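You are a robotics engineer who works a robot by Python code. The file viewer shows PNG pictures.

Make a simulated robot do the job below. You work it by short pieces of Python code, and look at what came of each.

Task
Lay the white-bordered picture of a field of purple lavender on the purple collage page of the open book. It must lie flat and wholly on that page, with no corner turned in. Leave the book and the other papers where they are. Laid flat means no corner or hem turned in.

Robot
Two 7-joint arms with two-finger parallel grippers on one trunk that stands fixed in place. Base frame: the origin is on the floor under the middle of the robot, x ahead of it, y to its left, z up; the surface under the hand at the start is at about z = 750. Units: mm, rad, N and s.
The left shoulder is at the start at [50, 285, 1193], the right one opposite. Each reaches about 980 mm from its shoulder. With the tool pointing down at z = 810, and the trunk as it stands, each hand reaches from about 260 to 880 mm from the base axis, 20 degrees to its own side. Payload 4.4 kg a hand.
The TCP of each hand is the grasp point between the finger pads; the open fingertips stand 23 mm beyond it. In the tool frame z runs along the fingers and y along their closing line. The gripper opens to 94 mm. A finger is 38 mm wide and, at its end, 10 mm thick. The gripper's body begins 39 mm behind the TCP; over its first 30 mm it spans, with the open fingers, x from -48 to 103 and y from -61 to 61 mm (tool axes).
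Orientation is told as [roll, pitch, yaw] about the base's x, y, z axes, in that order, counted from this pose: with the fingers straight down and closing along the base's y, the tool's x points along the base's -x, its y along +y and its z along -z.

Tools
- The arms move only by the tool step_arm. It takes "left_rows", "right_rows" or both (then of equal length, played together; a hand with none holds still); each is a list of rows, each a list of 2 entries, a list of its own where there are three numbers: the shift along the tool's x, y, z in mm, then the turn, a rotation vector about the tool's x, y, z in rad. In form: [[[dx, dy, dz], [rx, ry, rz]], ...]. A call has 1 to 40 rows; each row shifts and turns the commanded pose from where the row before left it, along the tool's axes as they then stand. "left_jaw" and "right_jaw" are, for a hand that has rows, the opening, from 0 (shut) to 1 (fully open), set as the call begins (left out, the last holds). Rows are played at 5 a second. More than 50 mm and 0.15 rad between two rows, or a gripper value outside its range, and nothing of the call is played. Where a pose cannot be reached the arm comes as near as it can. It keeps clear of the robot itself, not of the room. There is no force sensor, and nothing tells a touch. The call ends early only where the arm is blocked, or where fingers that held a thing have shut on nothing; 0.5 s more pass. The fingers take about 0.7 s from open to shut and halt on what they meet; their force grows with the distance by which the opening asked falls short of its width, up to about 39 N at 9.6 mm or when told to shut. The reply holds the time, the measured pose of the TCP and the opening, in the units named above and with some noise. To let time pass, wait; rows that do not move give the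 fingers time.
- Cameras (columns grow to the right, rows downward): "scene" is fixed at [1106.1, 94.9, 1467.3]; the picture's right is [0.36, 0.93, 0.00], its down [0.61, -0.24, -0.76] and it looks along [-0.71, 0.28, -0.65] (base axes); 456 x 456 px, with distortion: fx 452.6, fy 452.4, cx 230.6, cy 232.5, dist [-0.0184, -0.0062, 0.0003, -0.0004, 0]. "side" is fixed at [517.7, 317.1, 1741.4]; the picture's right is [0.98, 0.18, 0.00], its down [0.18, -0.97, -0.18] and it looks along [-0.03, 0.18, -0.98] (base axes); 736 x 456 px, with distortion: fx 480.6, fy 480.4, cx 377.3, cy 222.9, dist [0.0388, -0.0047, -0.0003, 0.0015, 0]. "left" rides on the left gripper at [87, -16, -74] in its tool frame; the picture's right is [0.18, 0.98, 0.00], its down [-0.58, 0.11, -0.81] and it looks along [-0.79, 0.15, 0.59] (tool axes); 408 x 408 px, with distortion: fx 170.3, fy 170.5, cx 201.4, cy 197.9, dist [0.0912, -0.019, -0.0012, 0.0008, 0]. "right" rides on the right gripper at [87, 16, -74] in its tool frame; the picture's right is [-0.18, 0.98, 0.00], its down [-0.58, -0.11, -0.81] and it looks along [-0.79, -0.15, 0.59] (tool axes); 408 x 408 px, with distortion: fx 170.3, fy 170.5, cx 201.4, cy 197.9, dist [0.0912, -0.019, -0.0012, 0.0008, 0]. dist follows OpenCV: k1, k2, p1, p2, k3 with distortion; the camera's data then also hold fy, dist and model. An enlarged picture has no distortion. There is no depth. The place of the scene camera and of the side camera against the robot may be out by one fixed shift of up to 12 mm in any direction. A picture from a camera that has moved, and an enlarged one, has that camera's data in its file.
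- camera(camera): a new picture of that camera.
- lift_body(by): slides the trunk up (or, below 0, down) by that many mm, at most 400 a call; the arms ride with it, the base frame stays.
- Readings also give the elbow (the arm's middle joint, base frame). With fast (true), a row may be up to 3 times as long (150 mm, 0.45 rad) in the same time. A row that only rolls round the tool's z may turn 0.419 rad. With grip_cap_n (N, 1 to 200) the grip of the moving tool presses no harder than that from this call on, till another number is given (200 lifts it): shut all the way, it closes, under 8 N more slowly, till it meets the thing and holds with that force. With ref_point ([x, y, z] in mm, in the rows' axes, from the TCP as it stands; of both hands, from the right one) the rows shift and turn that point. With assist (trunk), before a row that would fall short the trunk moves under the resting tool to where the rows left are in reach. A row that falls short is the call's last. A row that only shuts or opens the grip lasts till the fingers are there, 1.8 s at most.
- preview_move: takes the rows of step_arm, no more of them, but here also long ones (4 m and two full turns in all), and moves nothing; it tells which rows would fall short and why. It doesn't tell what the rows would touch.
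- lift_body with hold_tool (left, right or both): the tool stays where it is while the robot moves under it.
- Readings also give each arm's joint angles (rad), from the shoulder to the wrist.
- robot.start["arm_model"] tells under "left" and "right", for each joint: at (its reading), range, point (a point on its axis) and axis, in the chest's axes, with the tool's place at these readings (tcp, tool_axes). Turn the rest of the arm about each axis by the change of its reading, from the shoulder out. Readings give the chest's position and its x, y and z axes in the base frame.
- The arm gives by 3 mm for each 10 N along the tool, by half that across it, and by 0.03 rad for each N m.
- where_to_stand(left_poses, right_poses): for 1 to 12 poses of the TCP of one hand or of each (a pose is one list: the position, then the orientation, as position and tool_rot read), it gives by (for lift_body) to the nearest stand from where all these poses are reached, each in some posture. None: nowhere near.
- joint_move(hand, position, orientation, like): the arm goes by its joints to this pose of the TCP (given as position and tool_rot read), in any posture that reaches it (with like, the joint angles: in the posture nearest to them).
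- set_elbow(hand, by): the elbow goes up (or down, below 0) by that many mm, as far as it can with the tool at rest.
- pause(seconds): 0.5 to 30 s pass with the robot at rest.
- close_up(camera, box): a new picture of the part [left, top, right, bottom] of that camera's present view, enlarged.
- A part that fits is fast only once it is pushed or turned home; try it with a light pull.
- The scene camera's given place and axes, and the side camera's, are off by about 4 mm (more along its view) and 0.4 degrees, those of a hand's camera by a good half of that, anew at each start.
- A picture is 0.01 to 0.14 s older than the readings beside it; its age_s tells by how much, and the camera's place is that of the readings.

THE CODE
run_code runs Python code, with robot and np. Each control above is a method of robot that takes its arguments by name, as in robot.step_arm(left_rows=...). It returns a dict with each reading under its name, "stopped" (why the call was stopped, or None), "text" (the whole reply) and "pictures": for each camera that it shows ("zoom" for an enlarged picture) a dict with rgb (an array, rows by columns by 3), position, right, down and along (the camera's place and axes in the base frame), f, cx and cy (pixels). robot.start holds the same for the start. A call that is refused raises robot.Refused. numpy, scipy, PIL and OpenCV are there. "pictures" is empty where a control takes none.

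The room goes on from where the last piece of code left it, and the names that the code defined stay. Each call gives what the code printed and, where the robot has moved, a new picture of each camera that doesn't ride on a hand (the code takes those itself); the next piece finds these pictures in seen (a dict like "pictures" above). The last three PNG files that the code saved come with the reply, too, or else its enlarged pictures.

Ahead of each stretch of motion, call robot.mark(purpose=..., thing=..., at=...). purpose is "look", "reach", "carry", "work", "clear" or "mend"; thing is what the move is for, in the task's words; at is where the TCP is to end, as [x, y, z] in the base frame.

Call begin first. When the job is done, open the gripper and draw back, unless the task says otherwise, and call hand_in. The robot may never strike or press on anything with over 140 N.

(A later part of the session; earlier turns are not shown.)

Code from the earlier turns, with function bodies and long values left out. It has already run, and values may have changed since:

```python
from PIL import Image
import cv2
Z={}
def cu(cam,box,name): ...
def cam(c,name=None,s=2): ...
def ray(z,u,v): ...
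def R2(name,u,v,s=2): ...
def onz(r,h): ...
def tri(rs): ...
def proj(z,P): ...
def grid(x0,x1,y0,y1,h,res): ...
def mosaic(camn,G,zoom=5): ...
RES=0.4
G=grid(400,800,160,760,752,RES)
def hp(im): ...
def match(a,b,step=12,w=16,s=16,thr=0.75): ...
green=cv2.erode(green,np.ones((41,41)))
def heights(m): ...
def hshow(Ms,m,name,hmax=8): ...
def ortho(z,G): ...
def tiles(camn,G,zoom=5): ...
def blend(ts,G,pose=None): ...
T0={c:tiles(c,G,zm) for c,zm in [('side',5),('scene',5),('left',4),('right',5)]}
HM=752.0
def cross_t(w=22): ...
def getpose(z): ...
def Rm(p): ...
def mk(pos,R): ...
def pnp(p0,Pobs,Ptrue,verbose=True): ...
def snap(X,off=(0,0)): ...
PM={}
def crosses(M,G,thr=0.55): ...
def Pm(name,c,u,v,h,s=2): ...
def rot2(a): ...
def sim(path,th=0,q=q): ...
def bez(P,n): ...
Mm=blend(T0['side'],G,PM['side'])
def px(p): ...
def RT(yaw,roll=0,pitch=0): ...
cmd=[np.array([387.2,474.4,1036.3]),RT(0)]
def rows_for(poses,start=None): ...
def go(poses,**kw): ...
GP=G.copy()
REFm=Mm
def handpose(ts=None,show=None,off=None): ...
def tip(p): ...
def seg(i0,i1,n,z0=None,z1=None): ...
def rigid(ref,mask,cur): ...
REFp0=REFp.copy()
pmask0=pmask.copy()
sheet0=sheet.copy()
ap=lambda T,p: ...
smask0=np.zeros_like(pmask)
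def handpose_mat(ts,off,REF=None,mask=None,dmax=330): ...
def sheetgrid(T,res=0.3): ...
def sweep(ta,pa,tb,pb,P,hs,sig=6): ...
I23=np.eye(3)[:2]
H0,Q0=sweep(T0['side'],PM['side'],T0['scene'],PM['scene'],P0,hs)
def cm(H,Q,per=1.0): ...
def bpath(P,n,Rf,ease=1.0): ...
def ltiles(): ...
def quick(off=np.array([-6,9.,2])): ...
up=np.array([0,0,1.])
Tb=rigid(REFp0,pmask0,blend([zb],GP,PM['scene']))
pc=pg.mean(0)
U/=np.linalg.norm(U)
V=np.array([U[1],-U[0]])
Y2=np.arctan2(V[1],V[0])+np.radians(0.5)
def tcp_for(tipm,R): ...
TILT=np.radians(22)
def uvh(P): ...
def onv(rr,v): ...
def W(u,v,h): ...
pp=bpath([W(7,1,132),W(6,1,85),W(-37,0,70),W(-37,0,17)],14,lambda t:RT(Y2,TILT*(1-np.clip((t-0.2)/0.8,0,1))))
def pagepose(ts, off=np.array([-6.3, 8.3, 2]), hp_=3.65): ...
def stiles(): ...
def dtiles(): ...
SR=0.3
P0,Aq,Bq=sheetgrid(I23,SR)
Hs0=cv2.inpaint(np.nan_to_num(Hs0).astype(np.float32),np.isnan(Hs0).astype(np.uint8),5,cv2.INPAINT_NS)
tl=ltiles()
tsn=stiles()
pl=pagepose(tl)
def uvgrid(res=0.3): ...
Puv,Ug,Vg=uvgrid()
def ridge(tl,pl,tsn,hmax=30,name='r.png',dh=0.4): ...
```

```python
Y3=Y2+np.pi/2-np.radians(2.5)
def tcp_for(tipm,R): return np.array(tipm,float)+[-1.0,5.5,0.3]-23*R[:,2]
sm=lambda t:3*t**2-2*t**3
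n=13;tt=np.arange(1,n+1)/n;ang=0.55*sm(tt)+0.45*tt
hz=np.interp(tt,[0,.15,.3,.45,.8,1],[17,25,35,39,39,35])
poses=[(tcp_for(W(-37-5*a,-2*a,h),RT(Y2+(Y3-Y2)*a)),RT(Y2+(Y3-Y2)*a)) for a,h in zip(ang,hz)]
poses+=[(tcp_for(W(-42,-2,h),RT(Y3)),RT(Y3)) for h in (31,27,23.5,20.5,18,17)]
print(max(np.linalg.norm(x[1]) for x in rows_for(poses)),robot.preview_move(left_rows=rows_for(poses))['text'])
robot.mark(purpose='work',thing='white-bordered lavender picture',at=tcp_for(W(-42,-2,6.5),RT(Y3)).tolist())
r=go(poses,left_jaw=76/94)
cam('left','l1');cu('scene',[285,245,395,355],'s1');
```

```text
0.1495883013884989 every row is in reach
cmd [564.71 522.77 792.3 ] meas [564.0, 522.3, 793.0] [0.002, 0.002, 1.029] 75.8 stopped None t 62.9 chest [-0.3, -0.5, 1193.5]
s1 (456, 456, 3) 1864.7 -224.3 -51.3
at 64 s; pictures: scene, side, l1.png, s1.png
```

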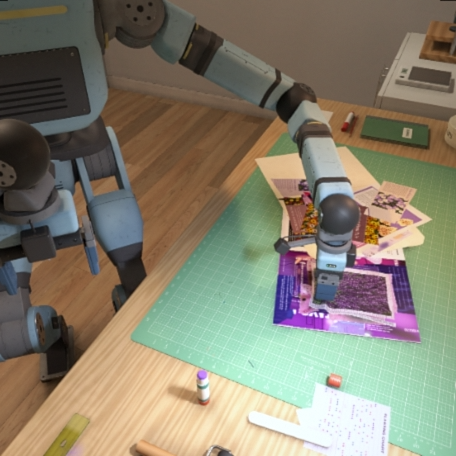

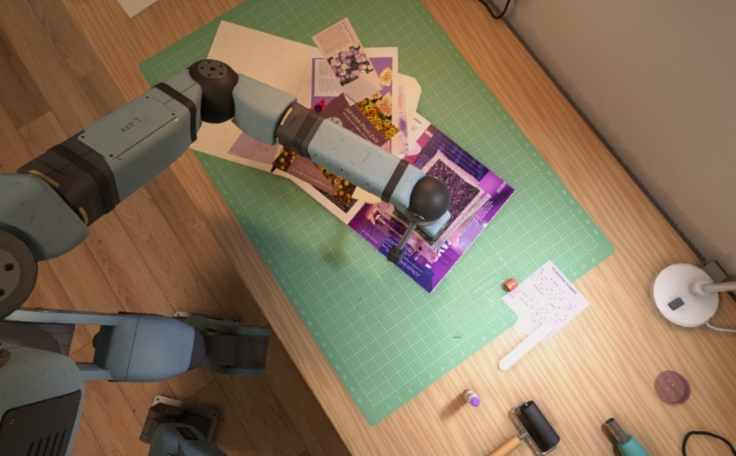

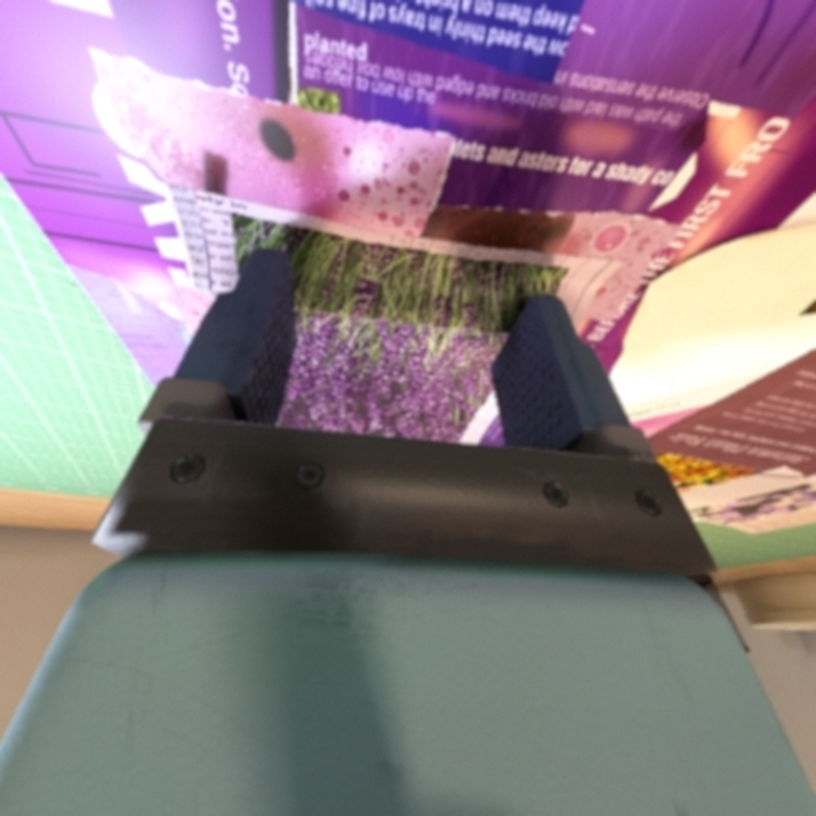

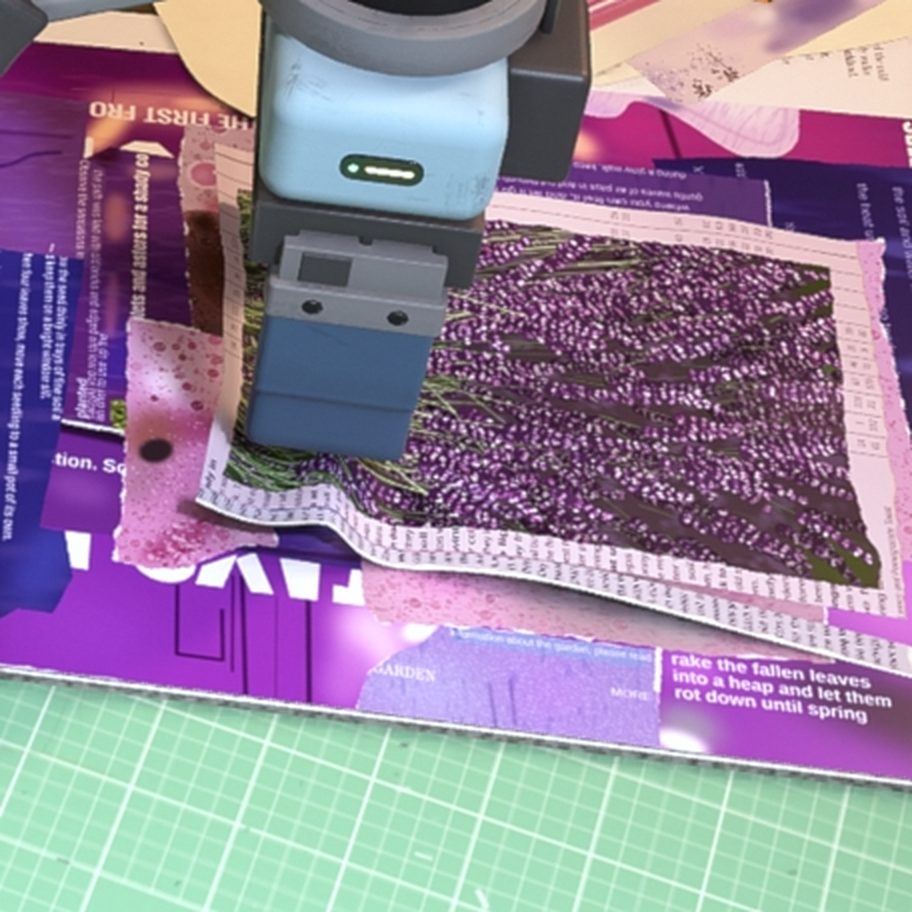

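```python
def lq(): return [robot.close_up(camera='left',box=[u,0,u+140,140])['pictures']['zoom'] for u in (30,150)]
pl=pagepose(lq(),off=np.array([-6,2,1.5]));h=uvh(tip(pl))[2]
c0=cmd[0].copy();dz=6.6-h;print(dz)
assert -13<dz<-8
r=go([(c0+up*dz*b,cmd[1]) for b in (.2,.45,.68,.85,.95,1)])
cu('left',[80,60,330,230],'l1');cu('scene',[285,240,405,360],'s1');pl=pagepose(lq(),off=np.array([-6,2,1.5]))
```

```text
n 181 med res 0.016 dpos [ 0.03 -0.02 -0.  ] drot deg [0.01 0.01 0.01]
  mat pts 0 nominal-mat [-4.39  0.06  2.22] tip uvh [-42.19  -2.44  17.16] cmd-tip [-0.52  5.46 23.14]
-10.55775687497876
cmd [564.71 522.77 781.74] meas [565.5, 523.7, 782.0] [0.002, 0.002, 1.029] 75.8 stopped None t 70.7 chest [-0.4, -0.6, 1193.5]
l1 (408, 408, 3) 289.7 198.7 288.3
s1 (456, 456, 3) 1707.5 -205.5 -28.0
  n 174 med res 0.017 dpos [ 0.01 -0.02 -0.  ] drot deg [0.01 0.   0.01]
  mat pts 0 nominal-mat [-3.59 -1.22  2.36] tip uvh [-42.22  -2.46   7.53] cmd-tip [-0.49  5.47 22.22]
at 73 s; pictures: scene, side, l1.png, s1.png
```

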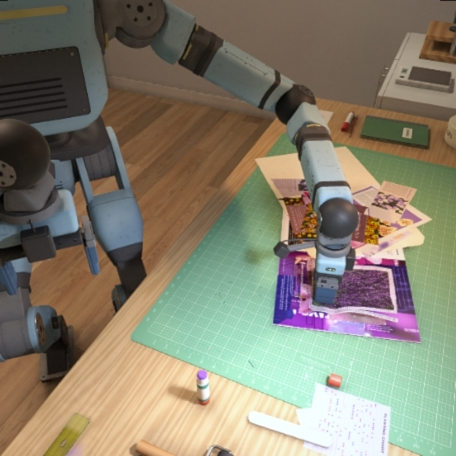

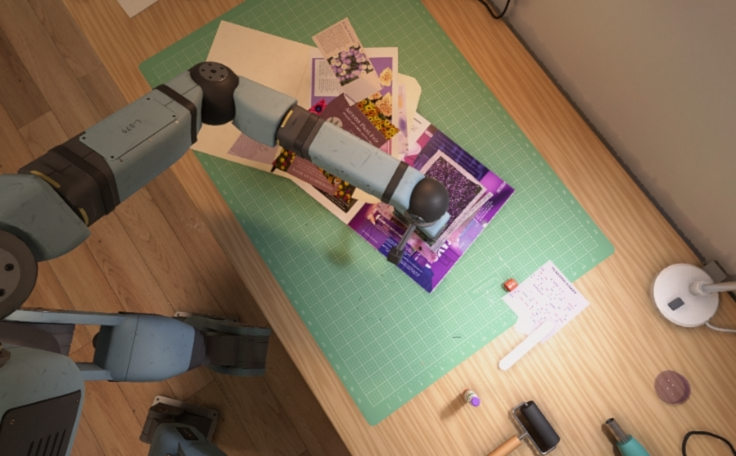

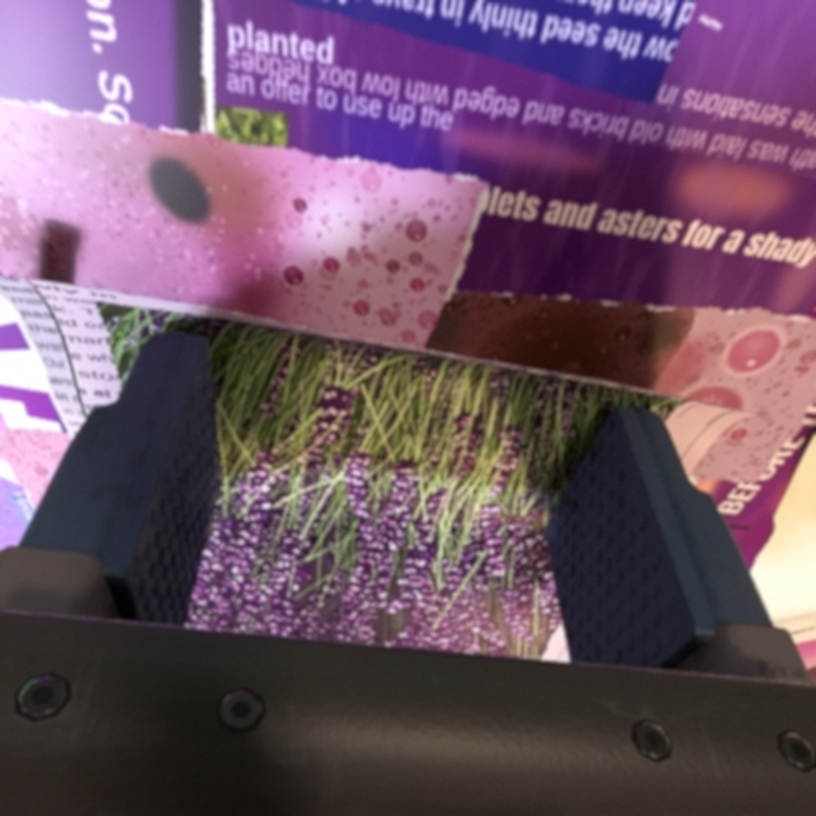

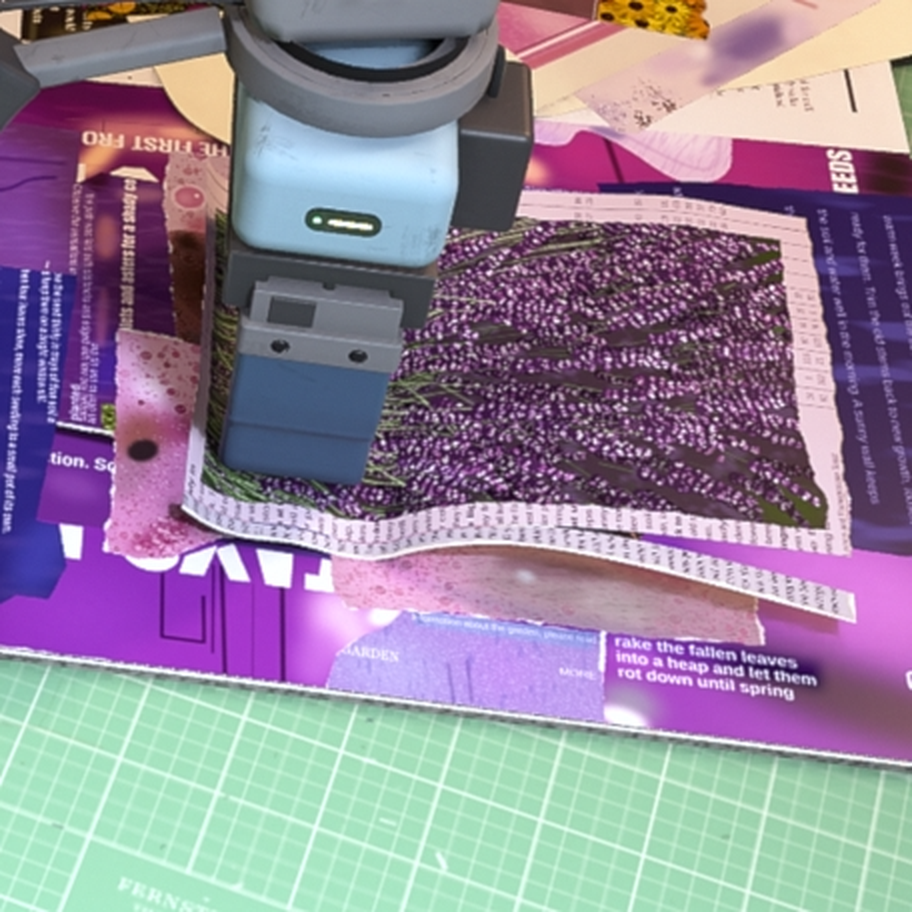

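```python
c0=cmd[0].copy()
r=go([(c0-up*2.2*b,cmd[1]) for b in (.5,.9,1)])
pl=pagepose(lq(),off=np.array([-4,0,2]));cu('scene',[285,240,405,360],'s0')
c0=cmd[0].copy()
r=go([(c0+up*17*b,cmd[1]) for b in (.1,.4,.8,1)])
cu('left',[80,60,330,230],'l1');cu('scene',[285,240,405,360],'s1');
```

```text
cmd [564.71 522.77 779.54] meas [565.3, 523.9, 780.3] [0.002, 0.002, 1.029] 75.7 stopped None t 76.2 chest [-0.4, -0.6, 1193.5]
  n 167 med res 0.018 dpos [0.01 0.06 0.05] drot deg [-0.03  0.01 -0.02]
  mat pts 0 nominal-mat [-3.99  0.36 -0.08] tip uvh [-41.33  -2.65   5.  ] cmd-tip [-0.75  4.6  22.54]
s0 (456, 456, 3) 1707.5 -205.5 -28.0
cmd [564.71 522.77 796.54] meas [564.2, 523.1, 795.7] [0.002, 0.001, 1.029] 75.7 stopped None t 81.1 chest [-0.3, -0.5, 1193.5]
l1 (408, 408, 3) 289.7 198.7 288.3
s1 (456, 456, 3) 1707.5 -205.5 -28.0
at 82 s; pictures: scene, side, s0.png, l1.png, s1.png
```

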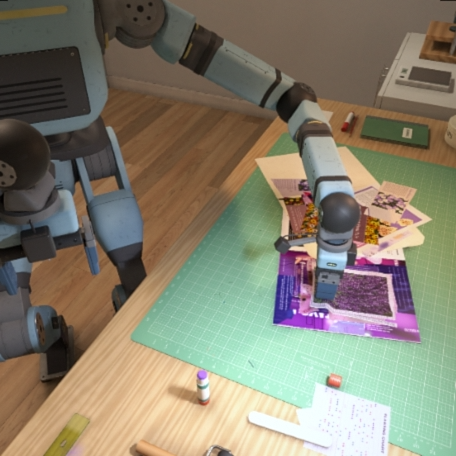

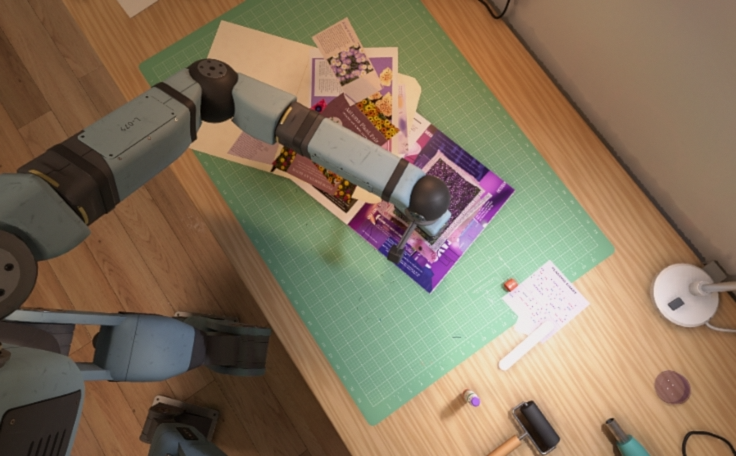

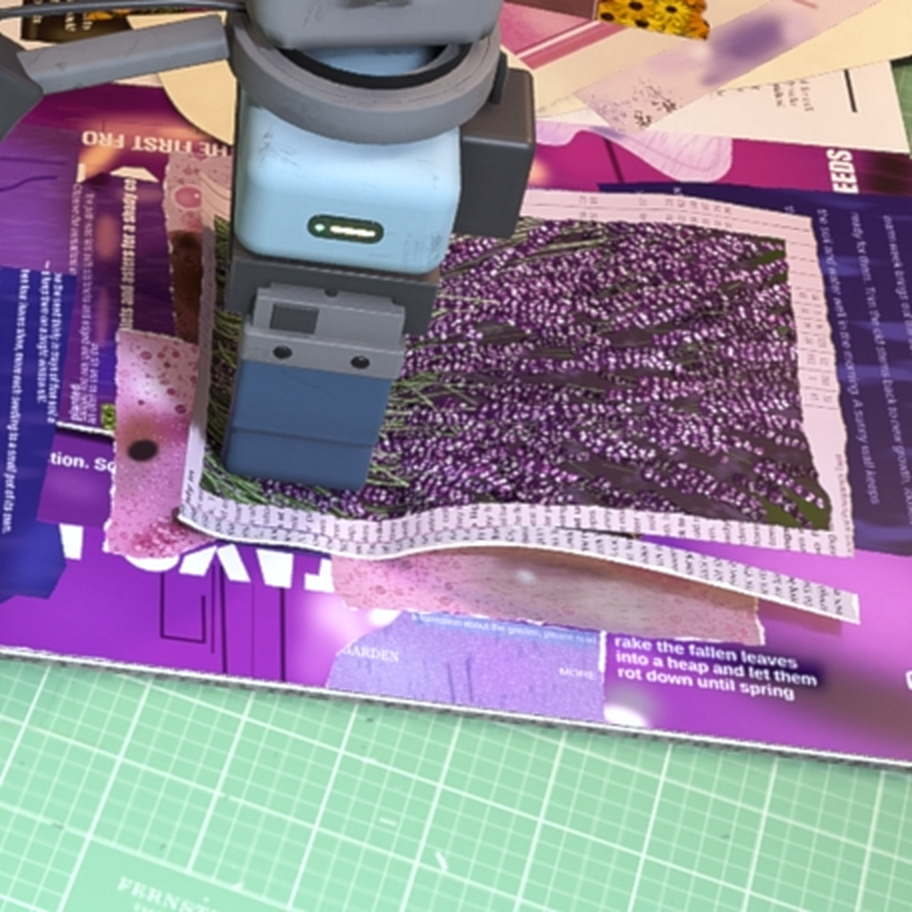

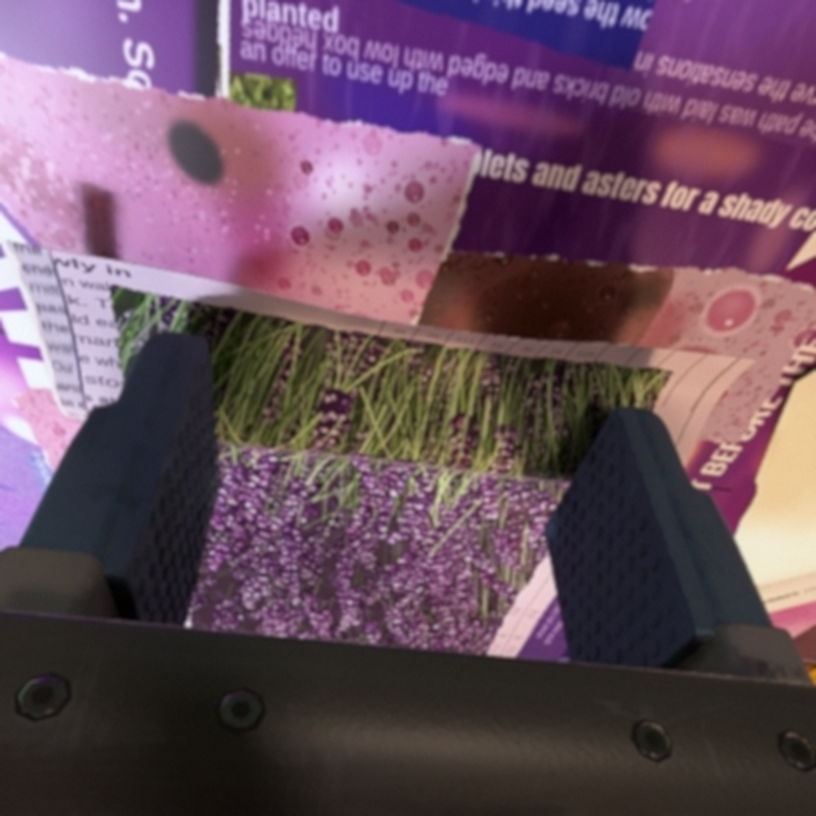

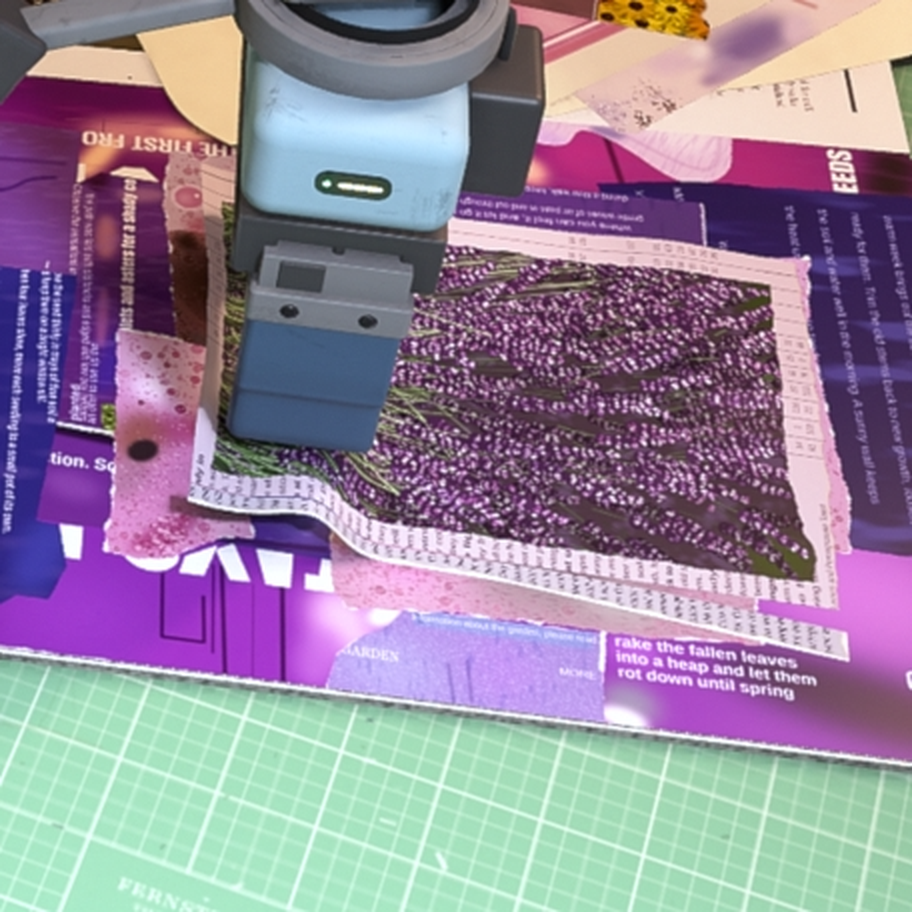

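```python
Zp=Z['s0'];Zd=Z['s1']
def sheetpose(ts,h=4.2):
    GG=G.copy();GG[...,2]=HM+h
    T=rigid(Mm,smask0,blend(ts,GG,PM['scene']));s=ap(T,sheet0)
    print('  flat corners uv',np.c_[(s-pc)@U,(s-pc)@V].round(1).tolist());return T
Ta=sheetpose(tsn);Td=sheetpose([Zd])
def prof(ts,T,k=8):
    s=ap(T,sheet0);d=(s[1]-s[2]);d/=np.linalg.norm(d);o=s[2]-d*((s[2]-pc)@U)/(d@U)
    a,h=np.meshgrid(np.arange(-90,110,1/k),np.arange(35,-10,-1/k))
    im=blend(ts,np.dstack([o+a[...,None]*d,HM+3.9+h]),PM['scene']).copy()
    for u in range(-80,110,10):
        cv2.line(im,((u+90)*k,0),((u+90)*k,45*k),(0,200,255),1);cv2.putText(im,str(u),((u+90)*k,12),0,0.45,(255,255,0),1)
    for hh in (0,10,20,30): cv2.line(im,(0,(35-hh)*k),(200*k,(35-hh)*k),(0,255,0) if hh==0 else (0,200,255),1)
    return im
tsd2=stiles()
Image.fromarray(np.vstack([prof(tsn,Ta),prof([Zp],Td),prof([Zd],Td),prof(tsd2,Td)])).save('p.png')
```

```text
inl 671 scale 1.0015 rot 11.48
  flat corners uv [[96.2, -60.5], [90.3, 68.8], [-86.5, 61.8], [-83.6, -67.3]]
inl 638 scale 0.9993 rot 11.40
  flat corners uv [[104.4, -60.7], [98.4, 68.2], [-78.0, 61.1], [-75.0, -67.8]]
at 85 s; pictures: p.png
```

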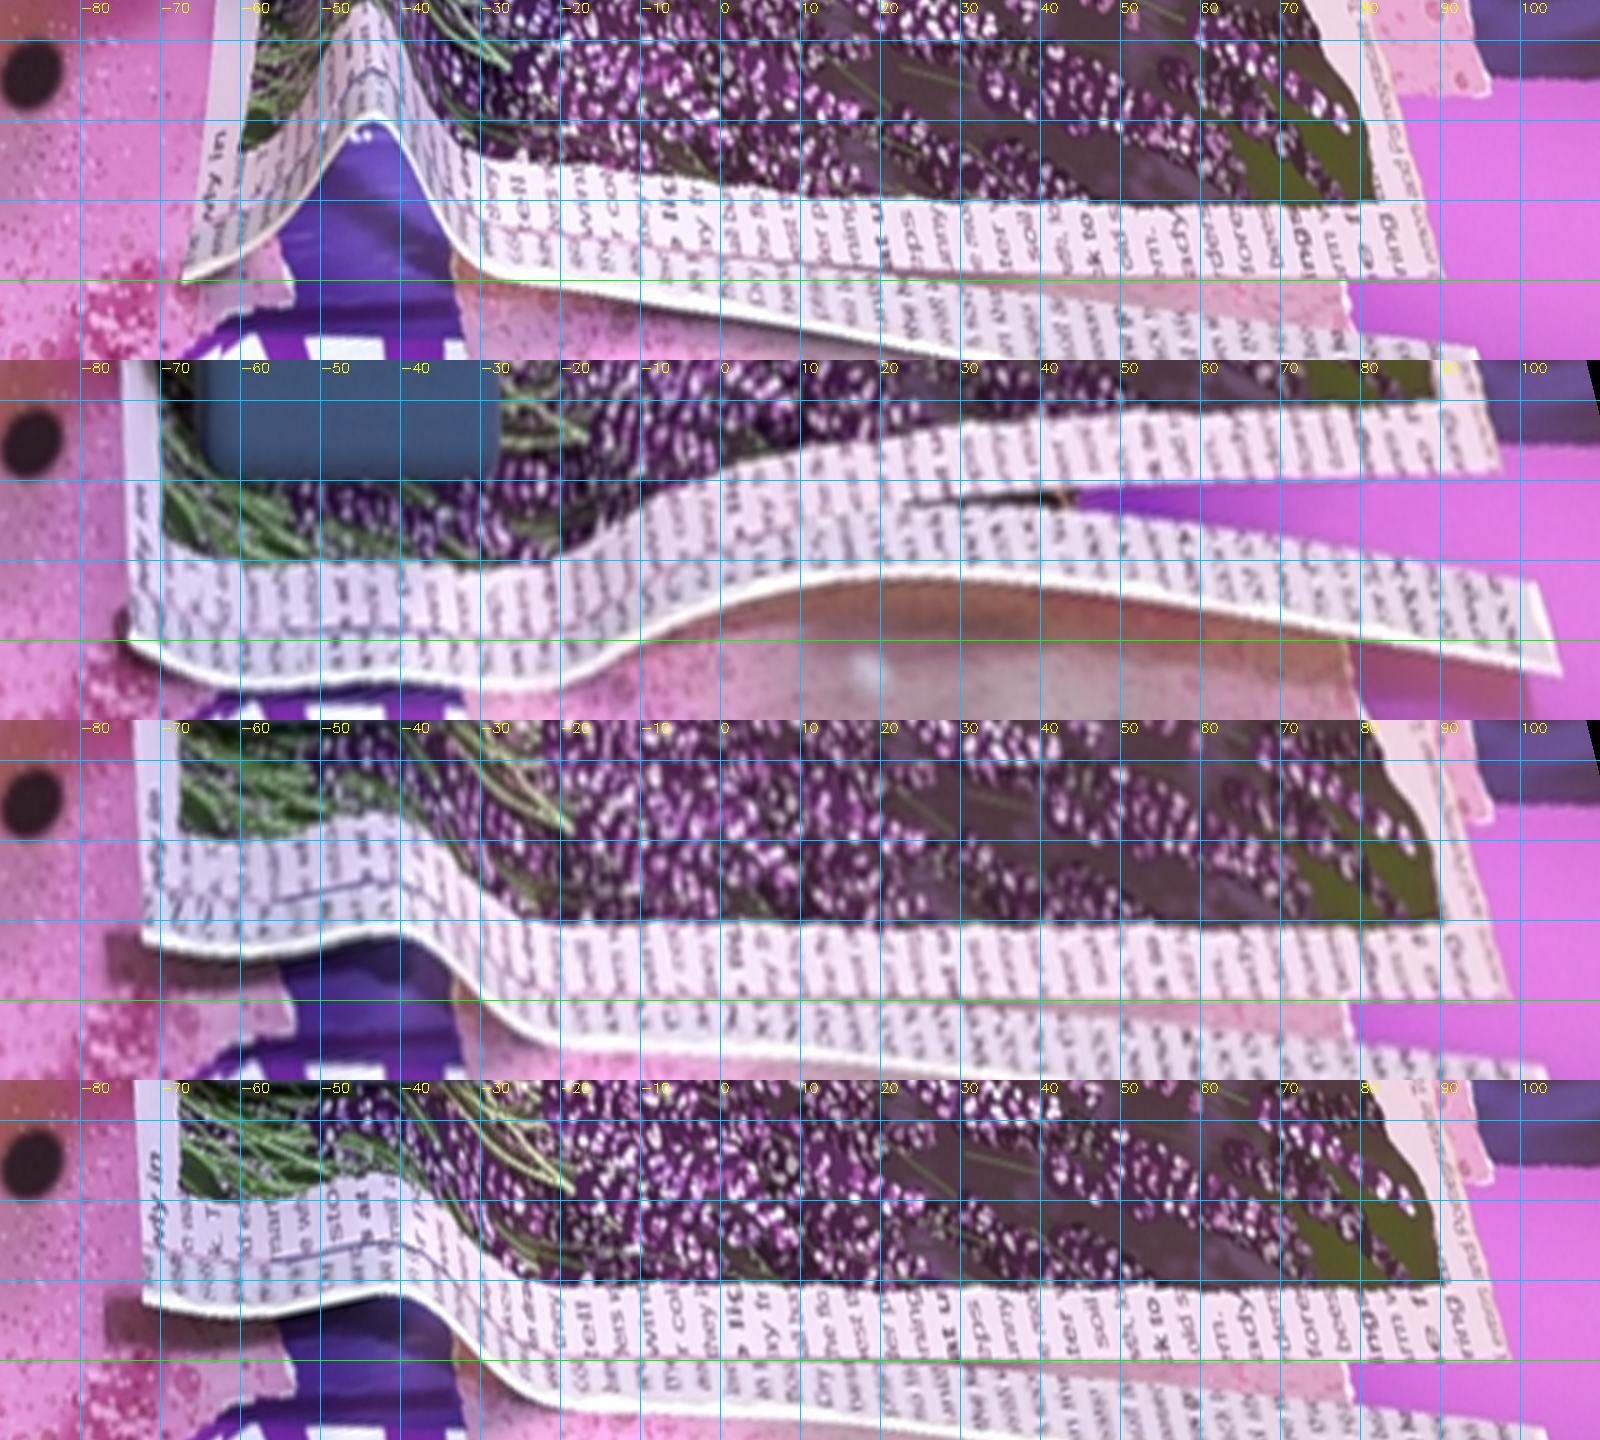

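```python
def tcp_for(tipm,R): return np.array(tipm,float)+[-0.6,5.2,0.0]-23*R[:,2]
robot.mark(purpose='work',thing='white-bordered lavender picture',at=tcp_for(W(-24,-2,5),RT(Y3)).tolist())
c0=cmd[0].copy();t_=tcp_for(W(-24,-2,26),RT(Y3))
r=go(bpath([c0,c0+up*6,t_+up*2,t_],5,lambda t:RT(Y3)),left_jaw=56/94)
tl=ltiles();tsn2=stiles();pl=pagepose(tl,off=np.array([-4,0,2]))
Td=sheetpose(tsn2);Image.fromarray(np.vstack([prof(tsd2,Td),prof(tsn2,Td)])).save('p.png')
Hh,Qq=ridge(tl,pl,tsn2)
cu('scene',[285,240,405,360],'s1');
```

```text
cmd [573.83 538.22 801.  ] meas [574.7, 539.6, 801.0] [0.001, 0.004, 1.029] 57.9 stopped None t 87.0 chest [-0.3, -0.5, 1193.5]
  n 389 med res 0.052 dpos [-0.    0.02  0.02] drot deg [-0.01 -0.   -0.  ]
  mat pts 141 nominal-mat [-4.12  0.73  1.98] tip uvh [-24.07  -2.12  26.03] cmd-tip [-0.46  5.2  22.97]
inl 1047 scale 0.9984 rot 11.49
  flat corners uv [[104.2, -60.6], [98.4, 68.3], [-77.9, 61.4], [-75.0, -67.3]]
s1 (456, 456, 3) 1707.5 -205.5 -28.0
at 93 s; pictures: scene, side, p.png, r.png, s1.png
```

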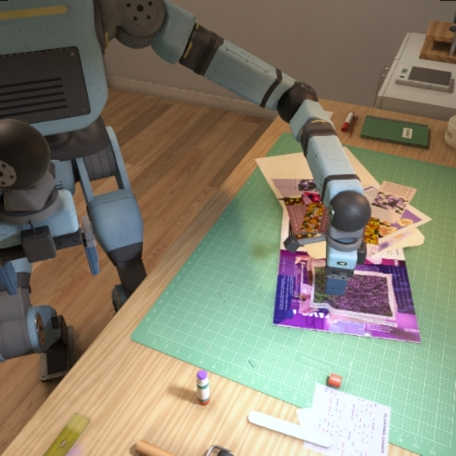

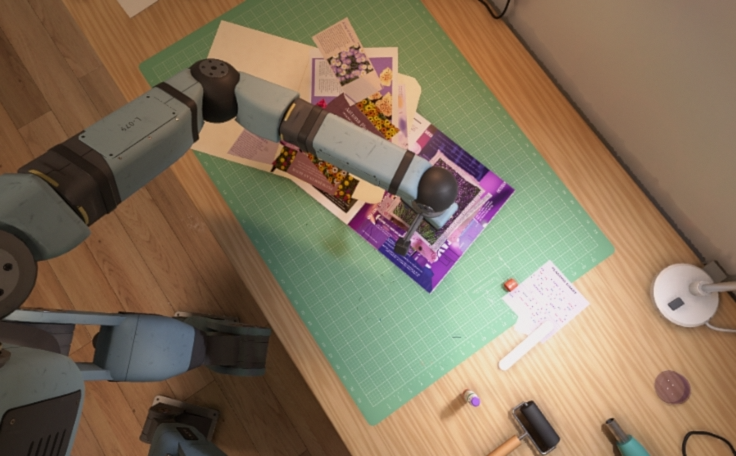

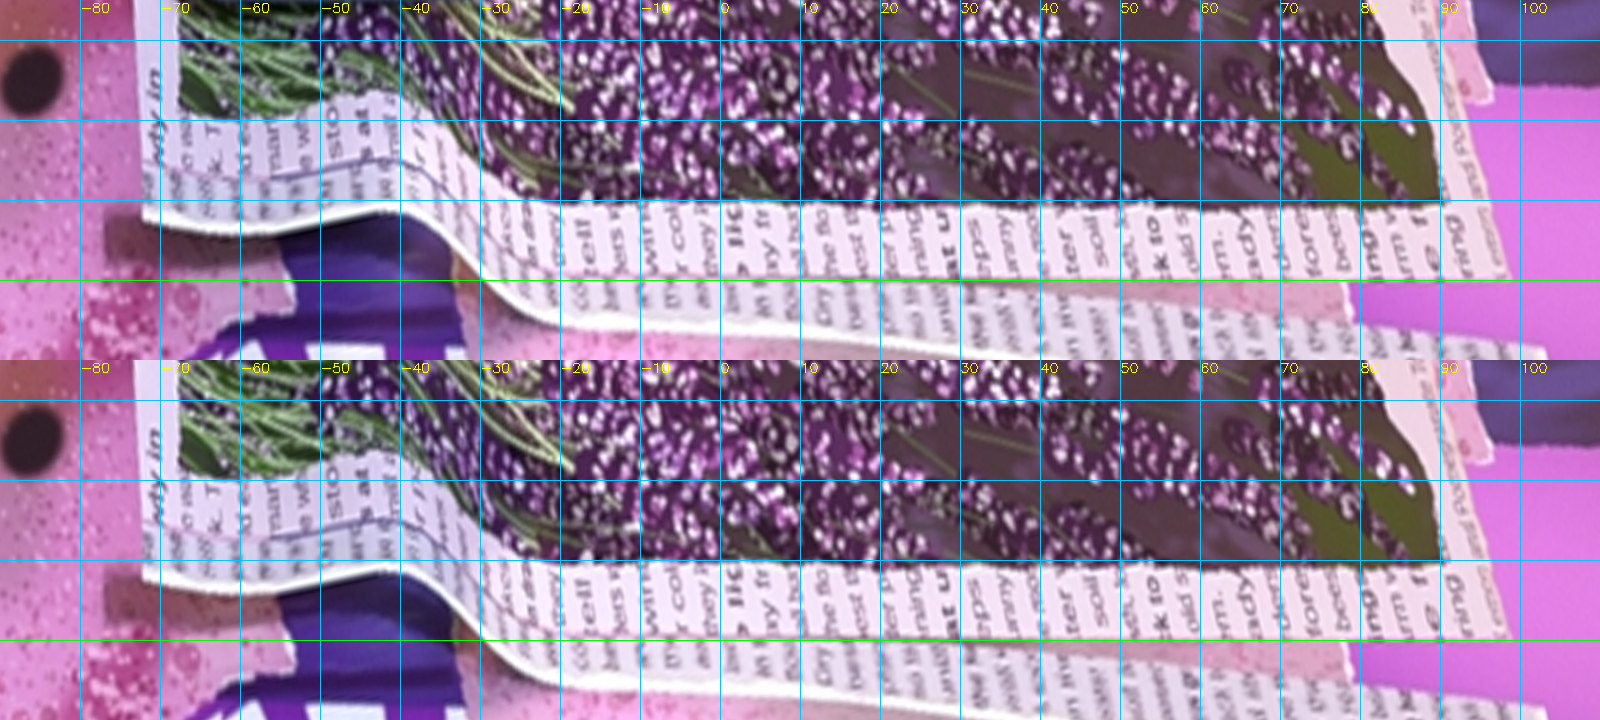

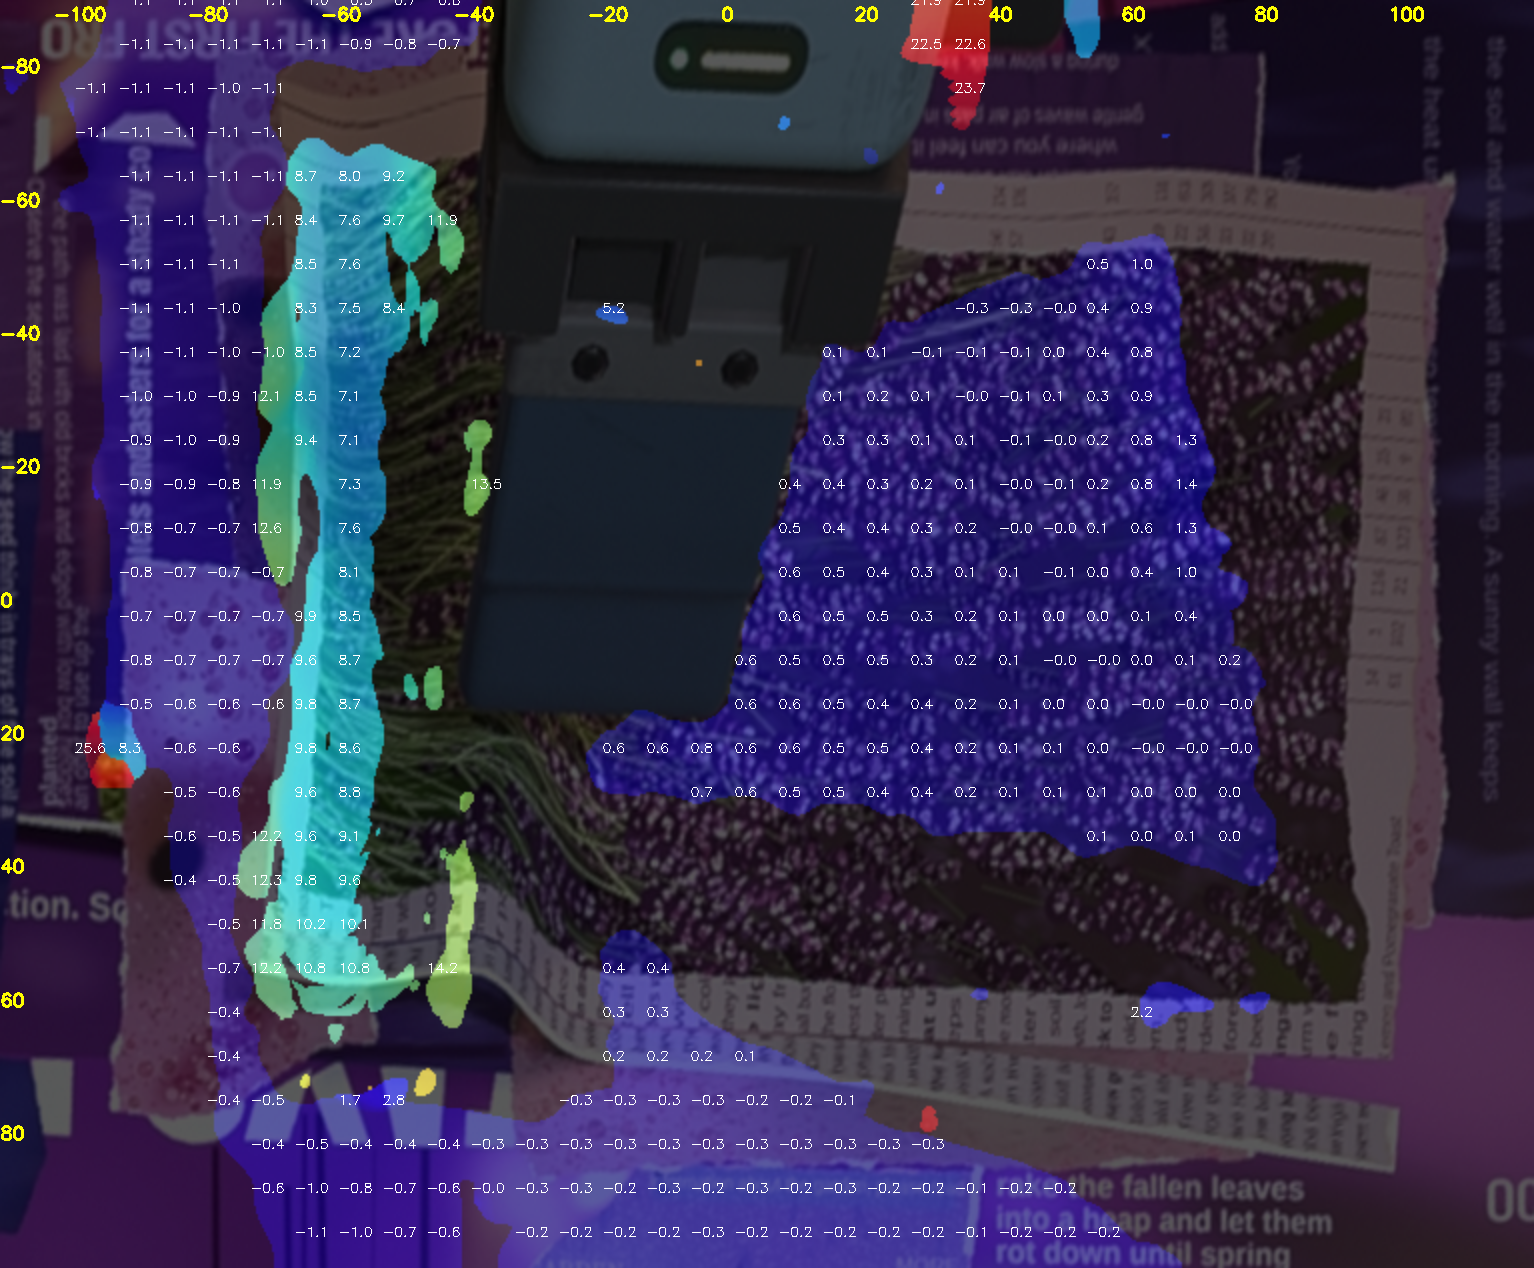

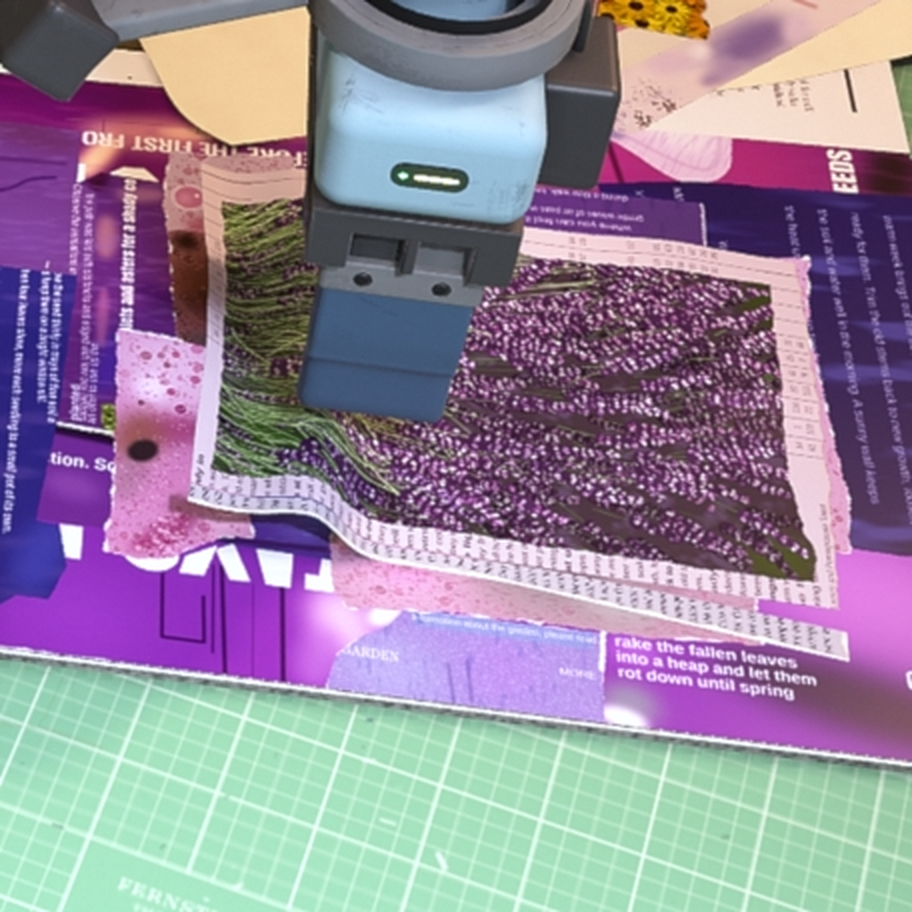

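```python
c0=cmd[0].copy()
r=go([(c0-up*20.9*b,cmd[1]) for b in (.1,.3,.52,.72,.86,.94,.98,1)])
cu('scene',[285,240,405,360],'s0');Zp1=Z['s0']
pl=pagepose(lq(),off=np.array([-4,0,2]))
r=robot.pause(seconds=10);print(r['left_position'],r['t'])
cu('scene',[285,240,405,360],'s1');Zp2=Z['s1'];cu('left',[80,60,330,230],'l1')
Image.fromarray(np.vstack([prof([Zp1],Td),prof([Zp2],Td)])).save('p.png')
```

```text
cmd [573.83 538.22 780.1 ] meas [572.6, 539.5, 779.8] [0.002, 0.004, 1.029] 55.7 stopped None t 97.6 chest [-0.5, -0.7, 1193.5]
s0 (456, 456, 3) 1707.5 -205.5 -28.0
  n 78 med res 0.016 dpos [ 0.01 -0.04 -0.04] drot deg [ 0.03  0.   -0.  ]
  mat pts 0 nominal-mat [-4.21 -0.38  2.14] tip uvh [-23.78  -3.06   5.18] cmd-tip [ 0.22  4.49 22.92]
[572.6, 539.5, 780.3] 111.3
s1 (456, 456, 3) 1707.5 -205.5 -28.0
l1 (408, 408, 3) 289.7 198.7 288.3
at 113 s; pictures: scene, side, s1.png, l1.png, p.png
```

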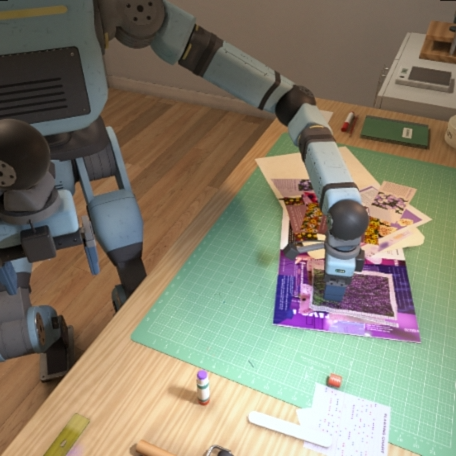

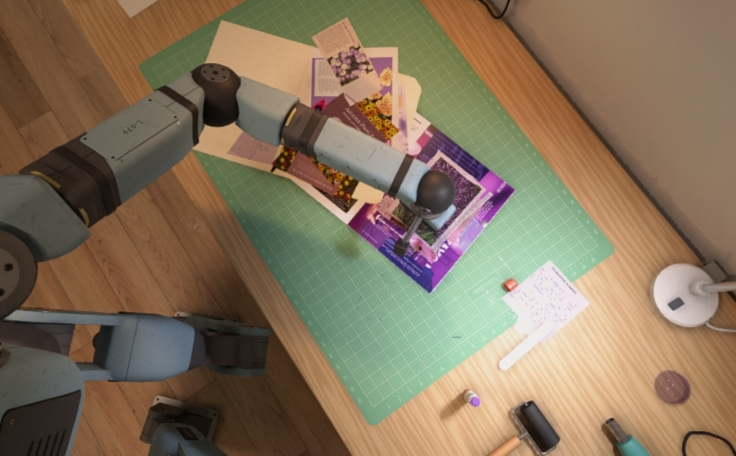

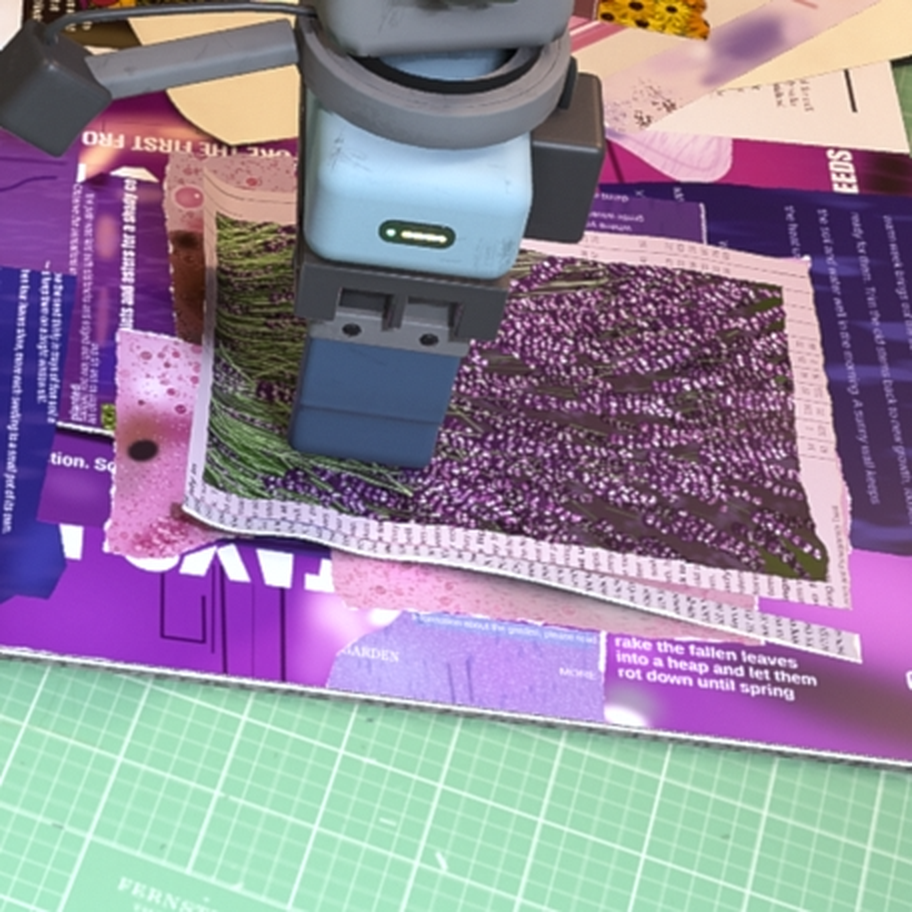

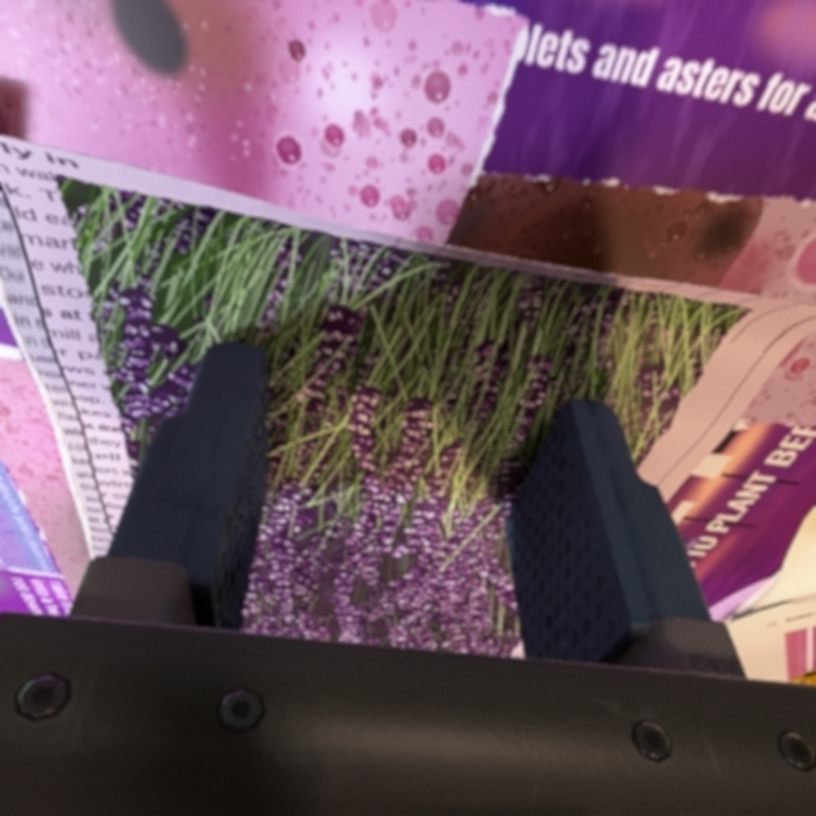

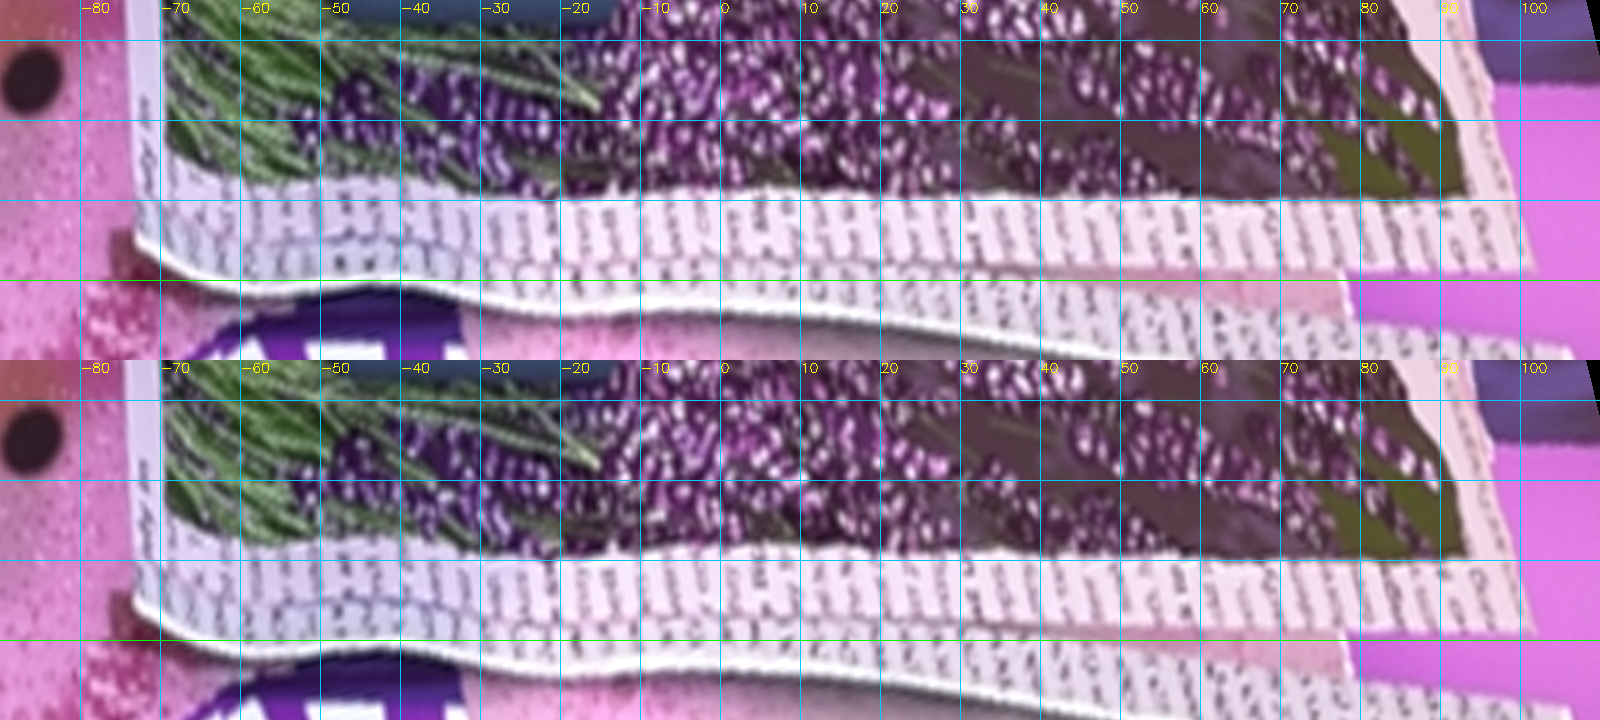

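```python
robot.mark(purpose='work',thing='white-bordered lavender picture',at=tcp_for(W(-56,-3,5),RT(Y3)).tolist())
c0=cmd[0].copy();t_=tcp_for(W(-56,-3,25),RT(Y3))
r=go(bpath([c0,c0+up*24,np.r_[(c0[:2]+t_[:2])/2,t_[2]+3],t_],8,lambda t:RT(Y3)))
tl=ltiles();tsn3=stiles();pl=pagepose(tl,off=np.array([-4,0,2]))
Td=sheetpose(tsn3);Image.fromarray(np.vstack([prof(tsn2,Td),prof(tsn3,Td)])).save('p.png')
cu('scene',[285,240,405,360],'s1');cu('left',[80,60,330,230],'l1');
```

```text
cmd [557.46 510.71 800.  ] meas [558.0, 511.5, 801.8] [0.002, 0.003, 1.029] 55.7 stopped None t 114.9 chest [-0.3, -0.5, 1193.5]
  n 610 med res 0.034 dpos [ 0.   -0.01  0.01] drot deg [ 0.  0. -0.]
  mat pts 140 nominal-mat [-3.43  0.87  1.78] tip uvh [-55.92  -2.69  25.8 ] cmd-tip [-0.91  5.28 22.2 ]
inl 1391 scale 0.9992 rot 11.47
  flat corners uv [[104.2, -60.3], [98.3, 68.7], [-78.1, 61.7], [-75.2, -67.1]]
s1 (456, 456, 3) 1707.5 -205.5 -28.0
l1 (408, 408, 3) 289.7 198.7 288.3
at 122 s; pictures: scene, side, p.png, s1.png, l1.png
```

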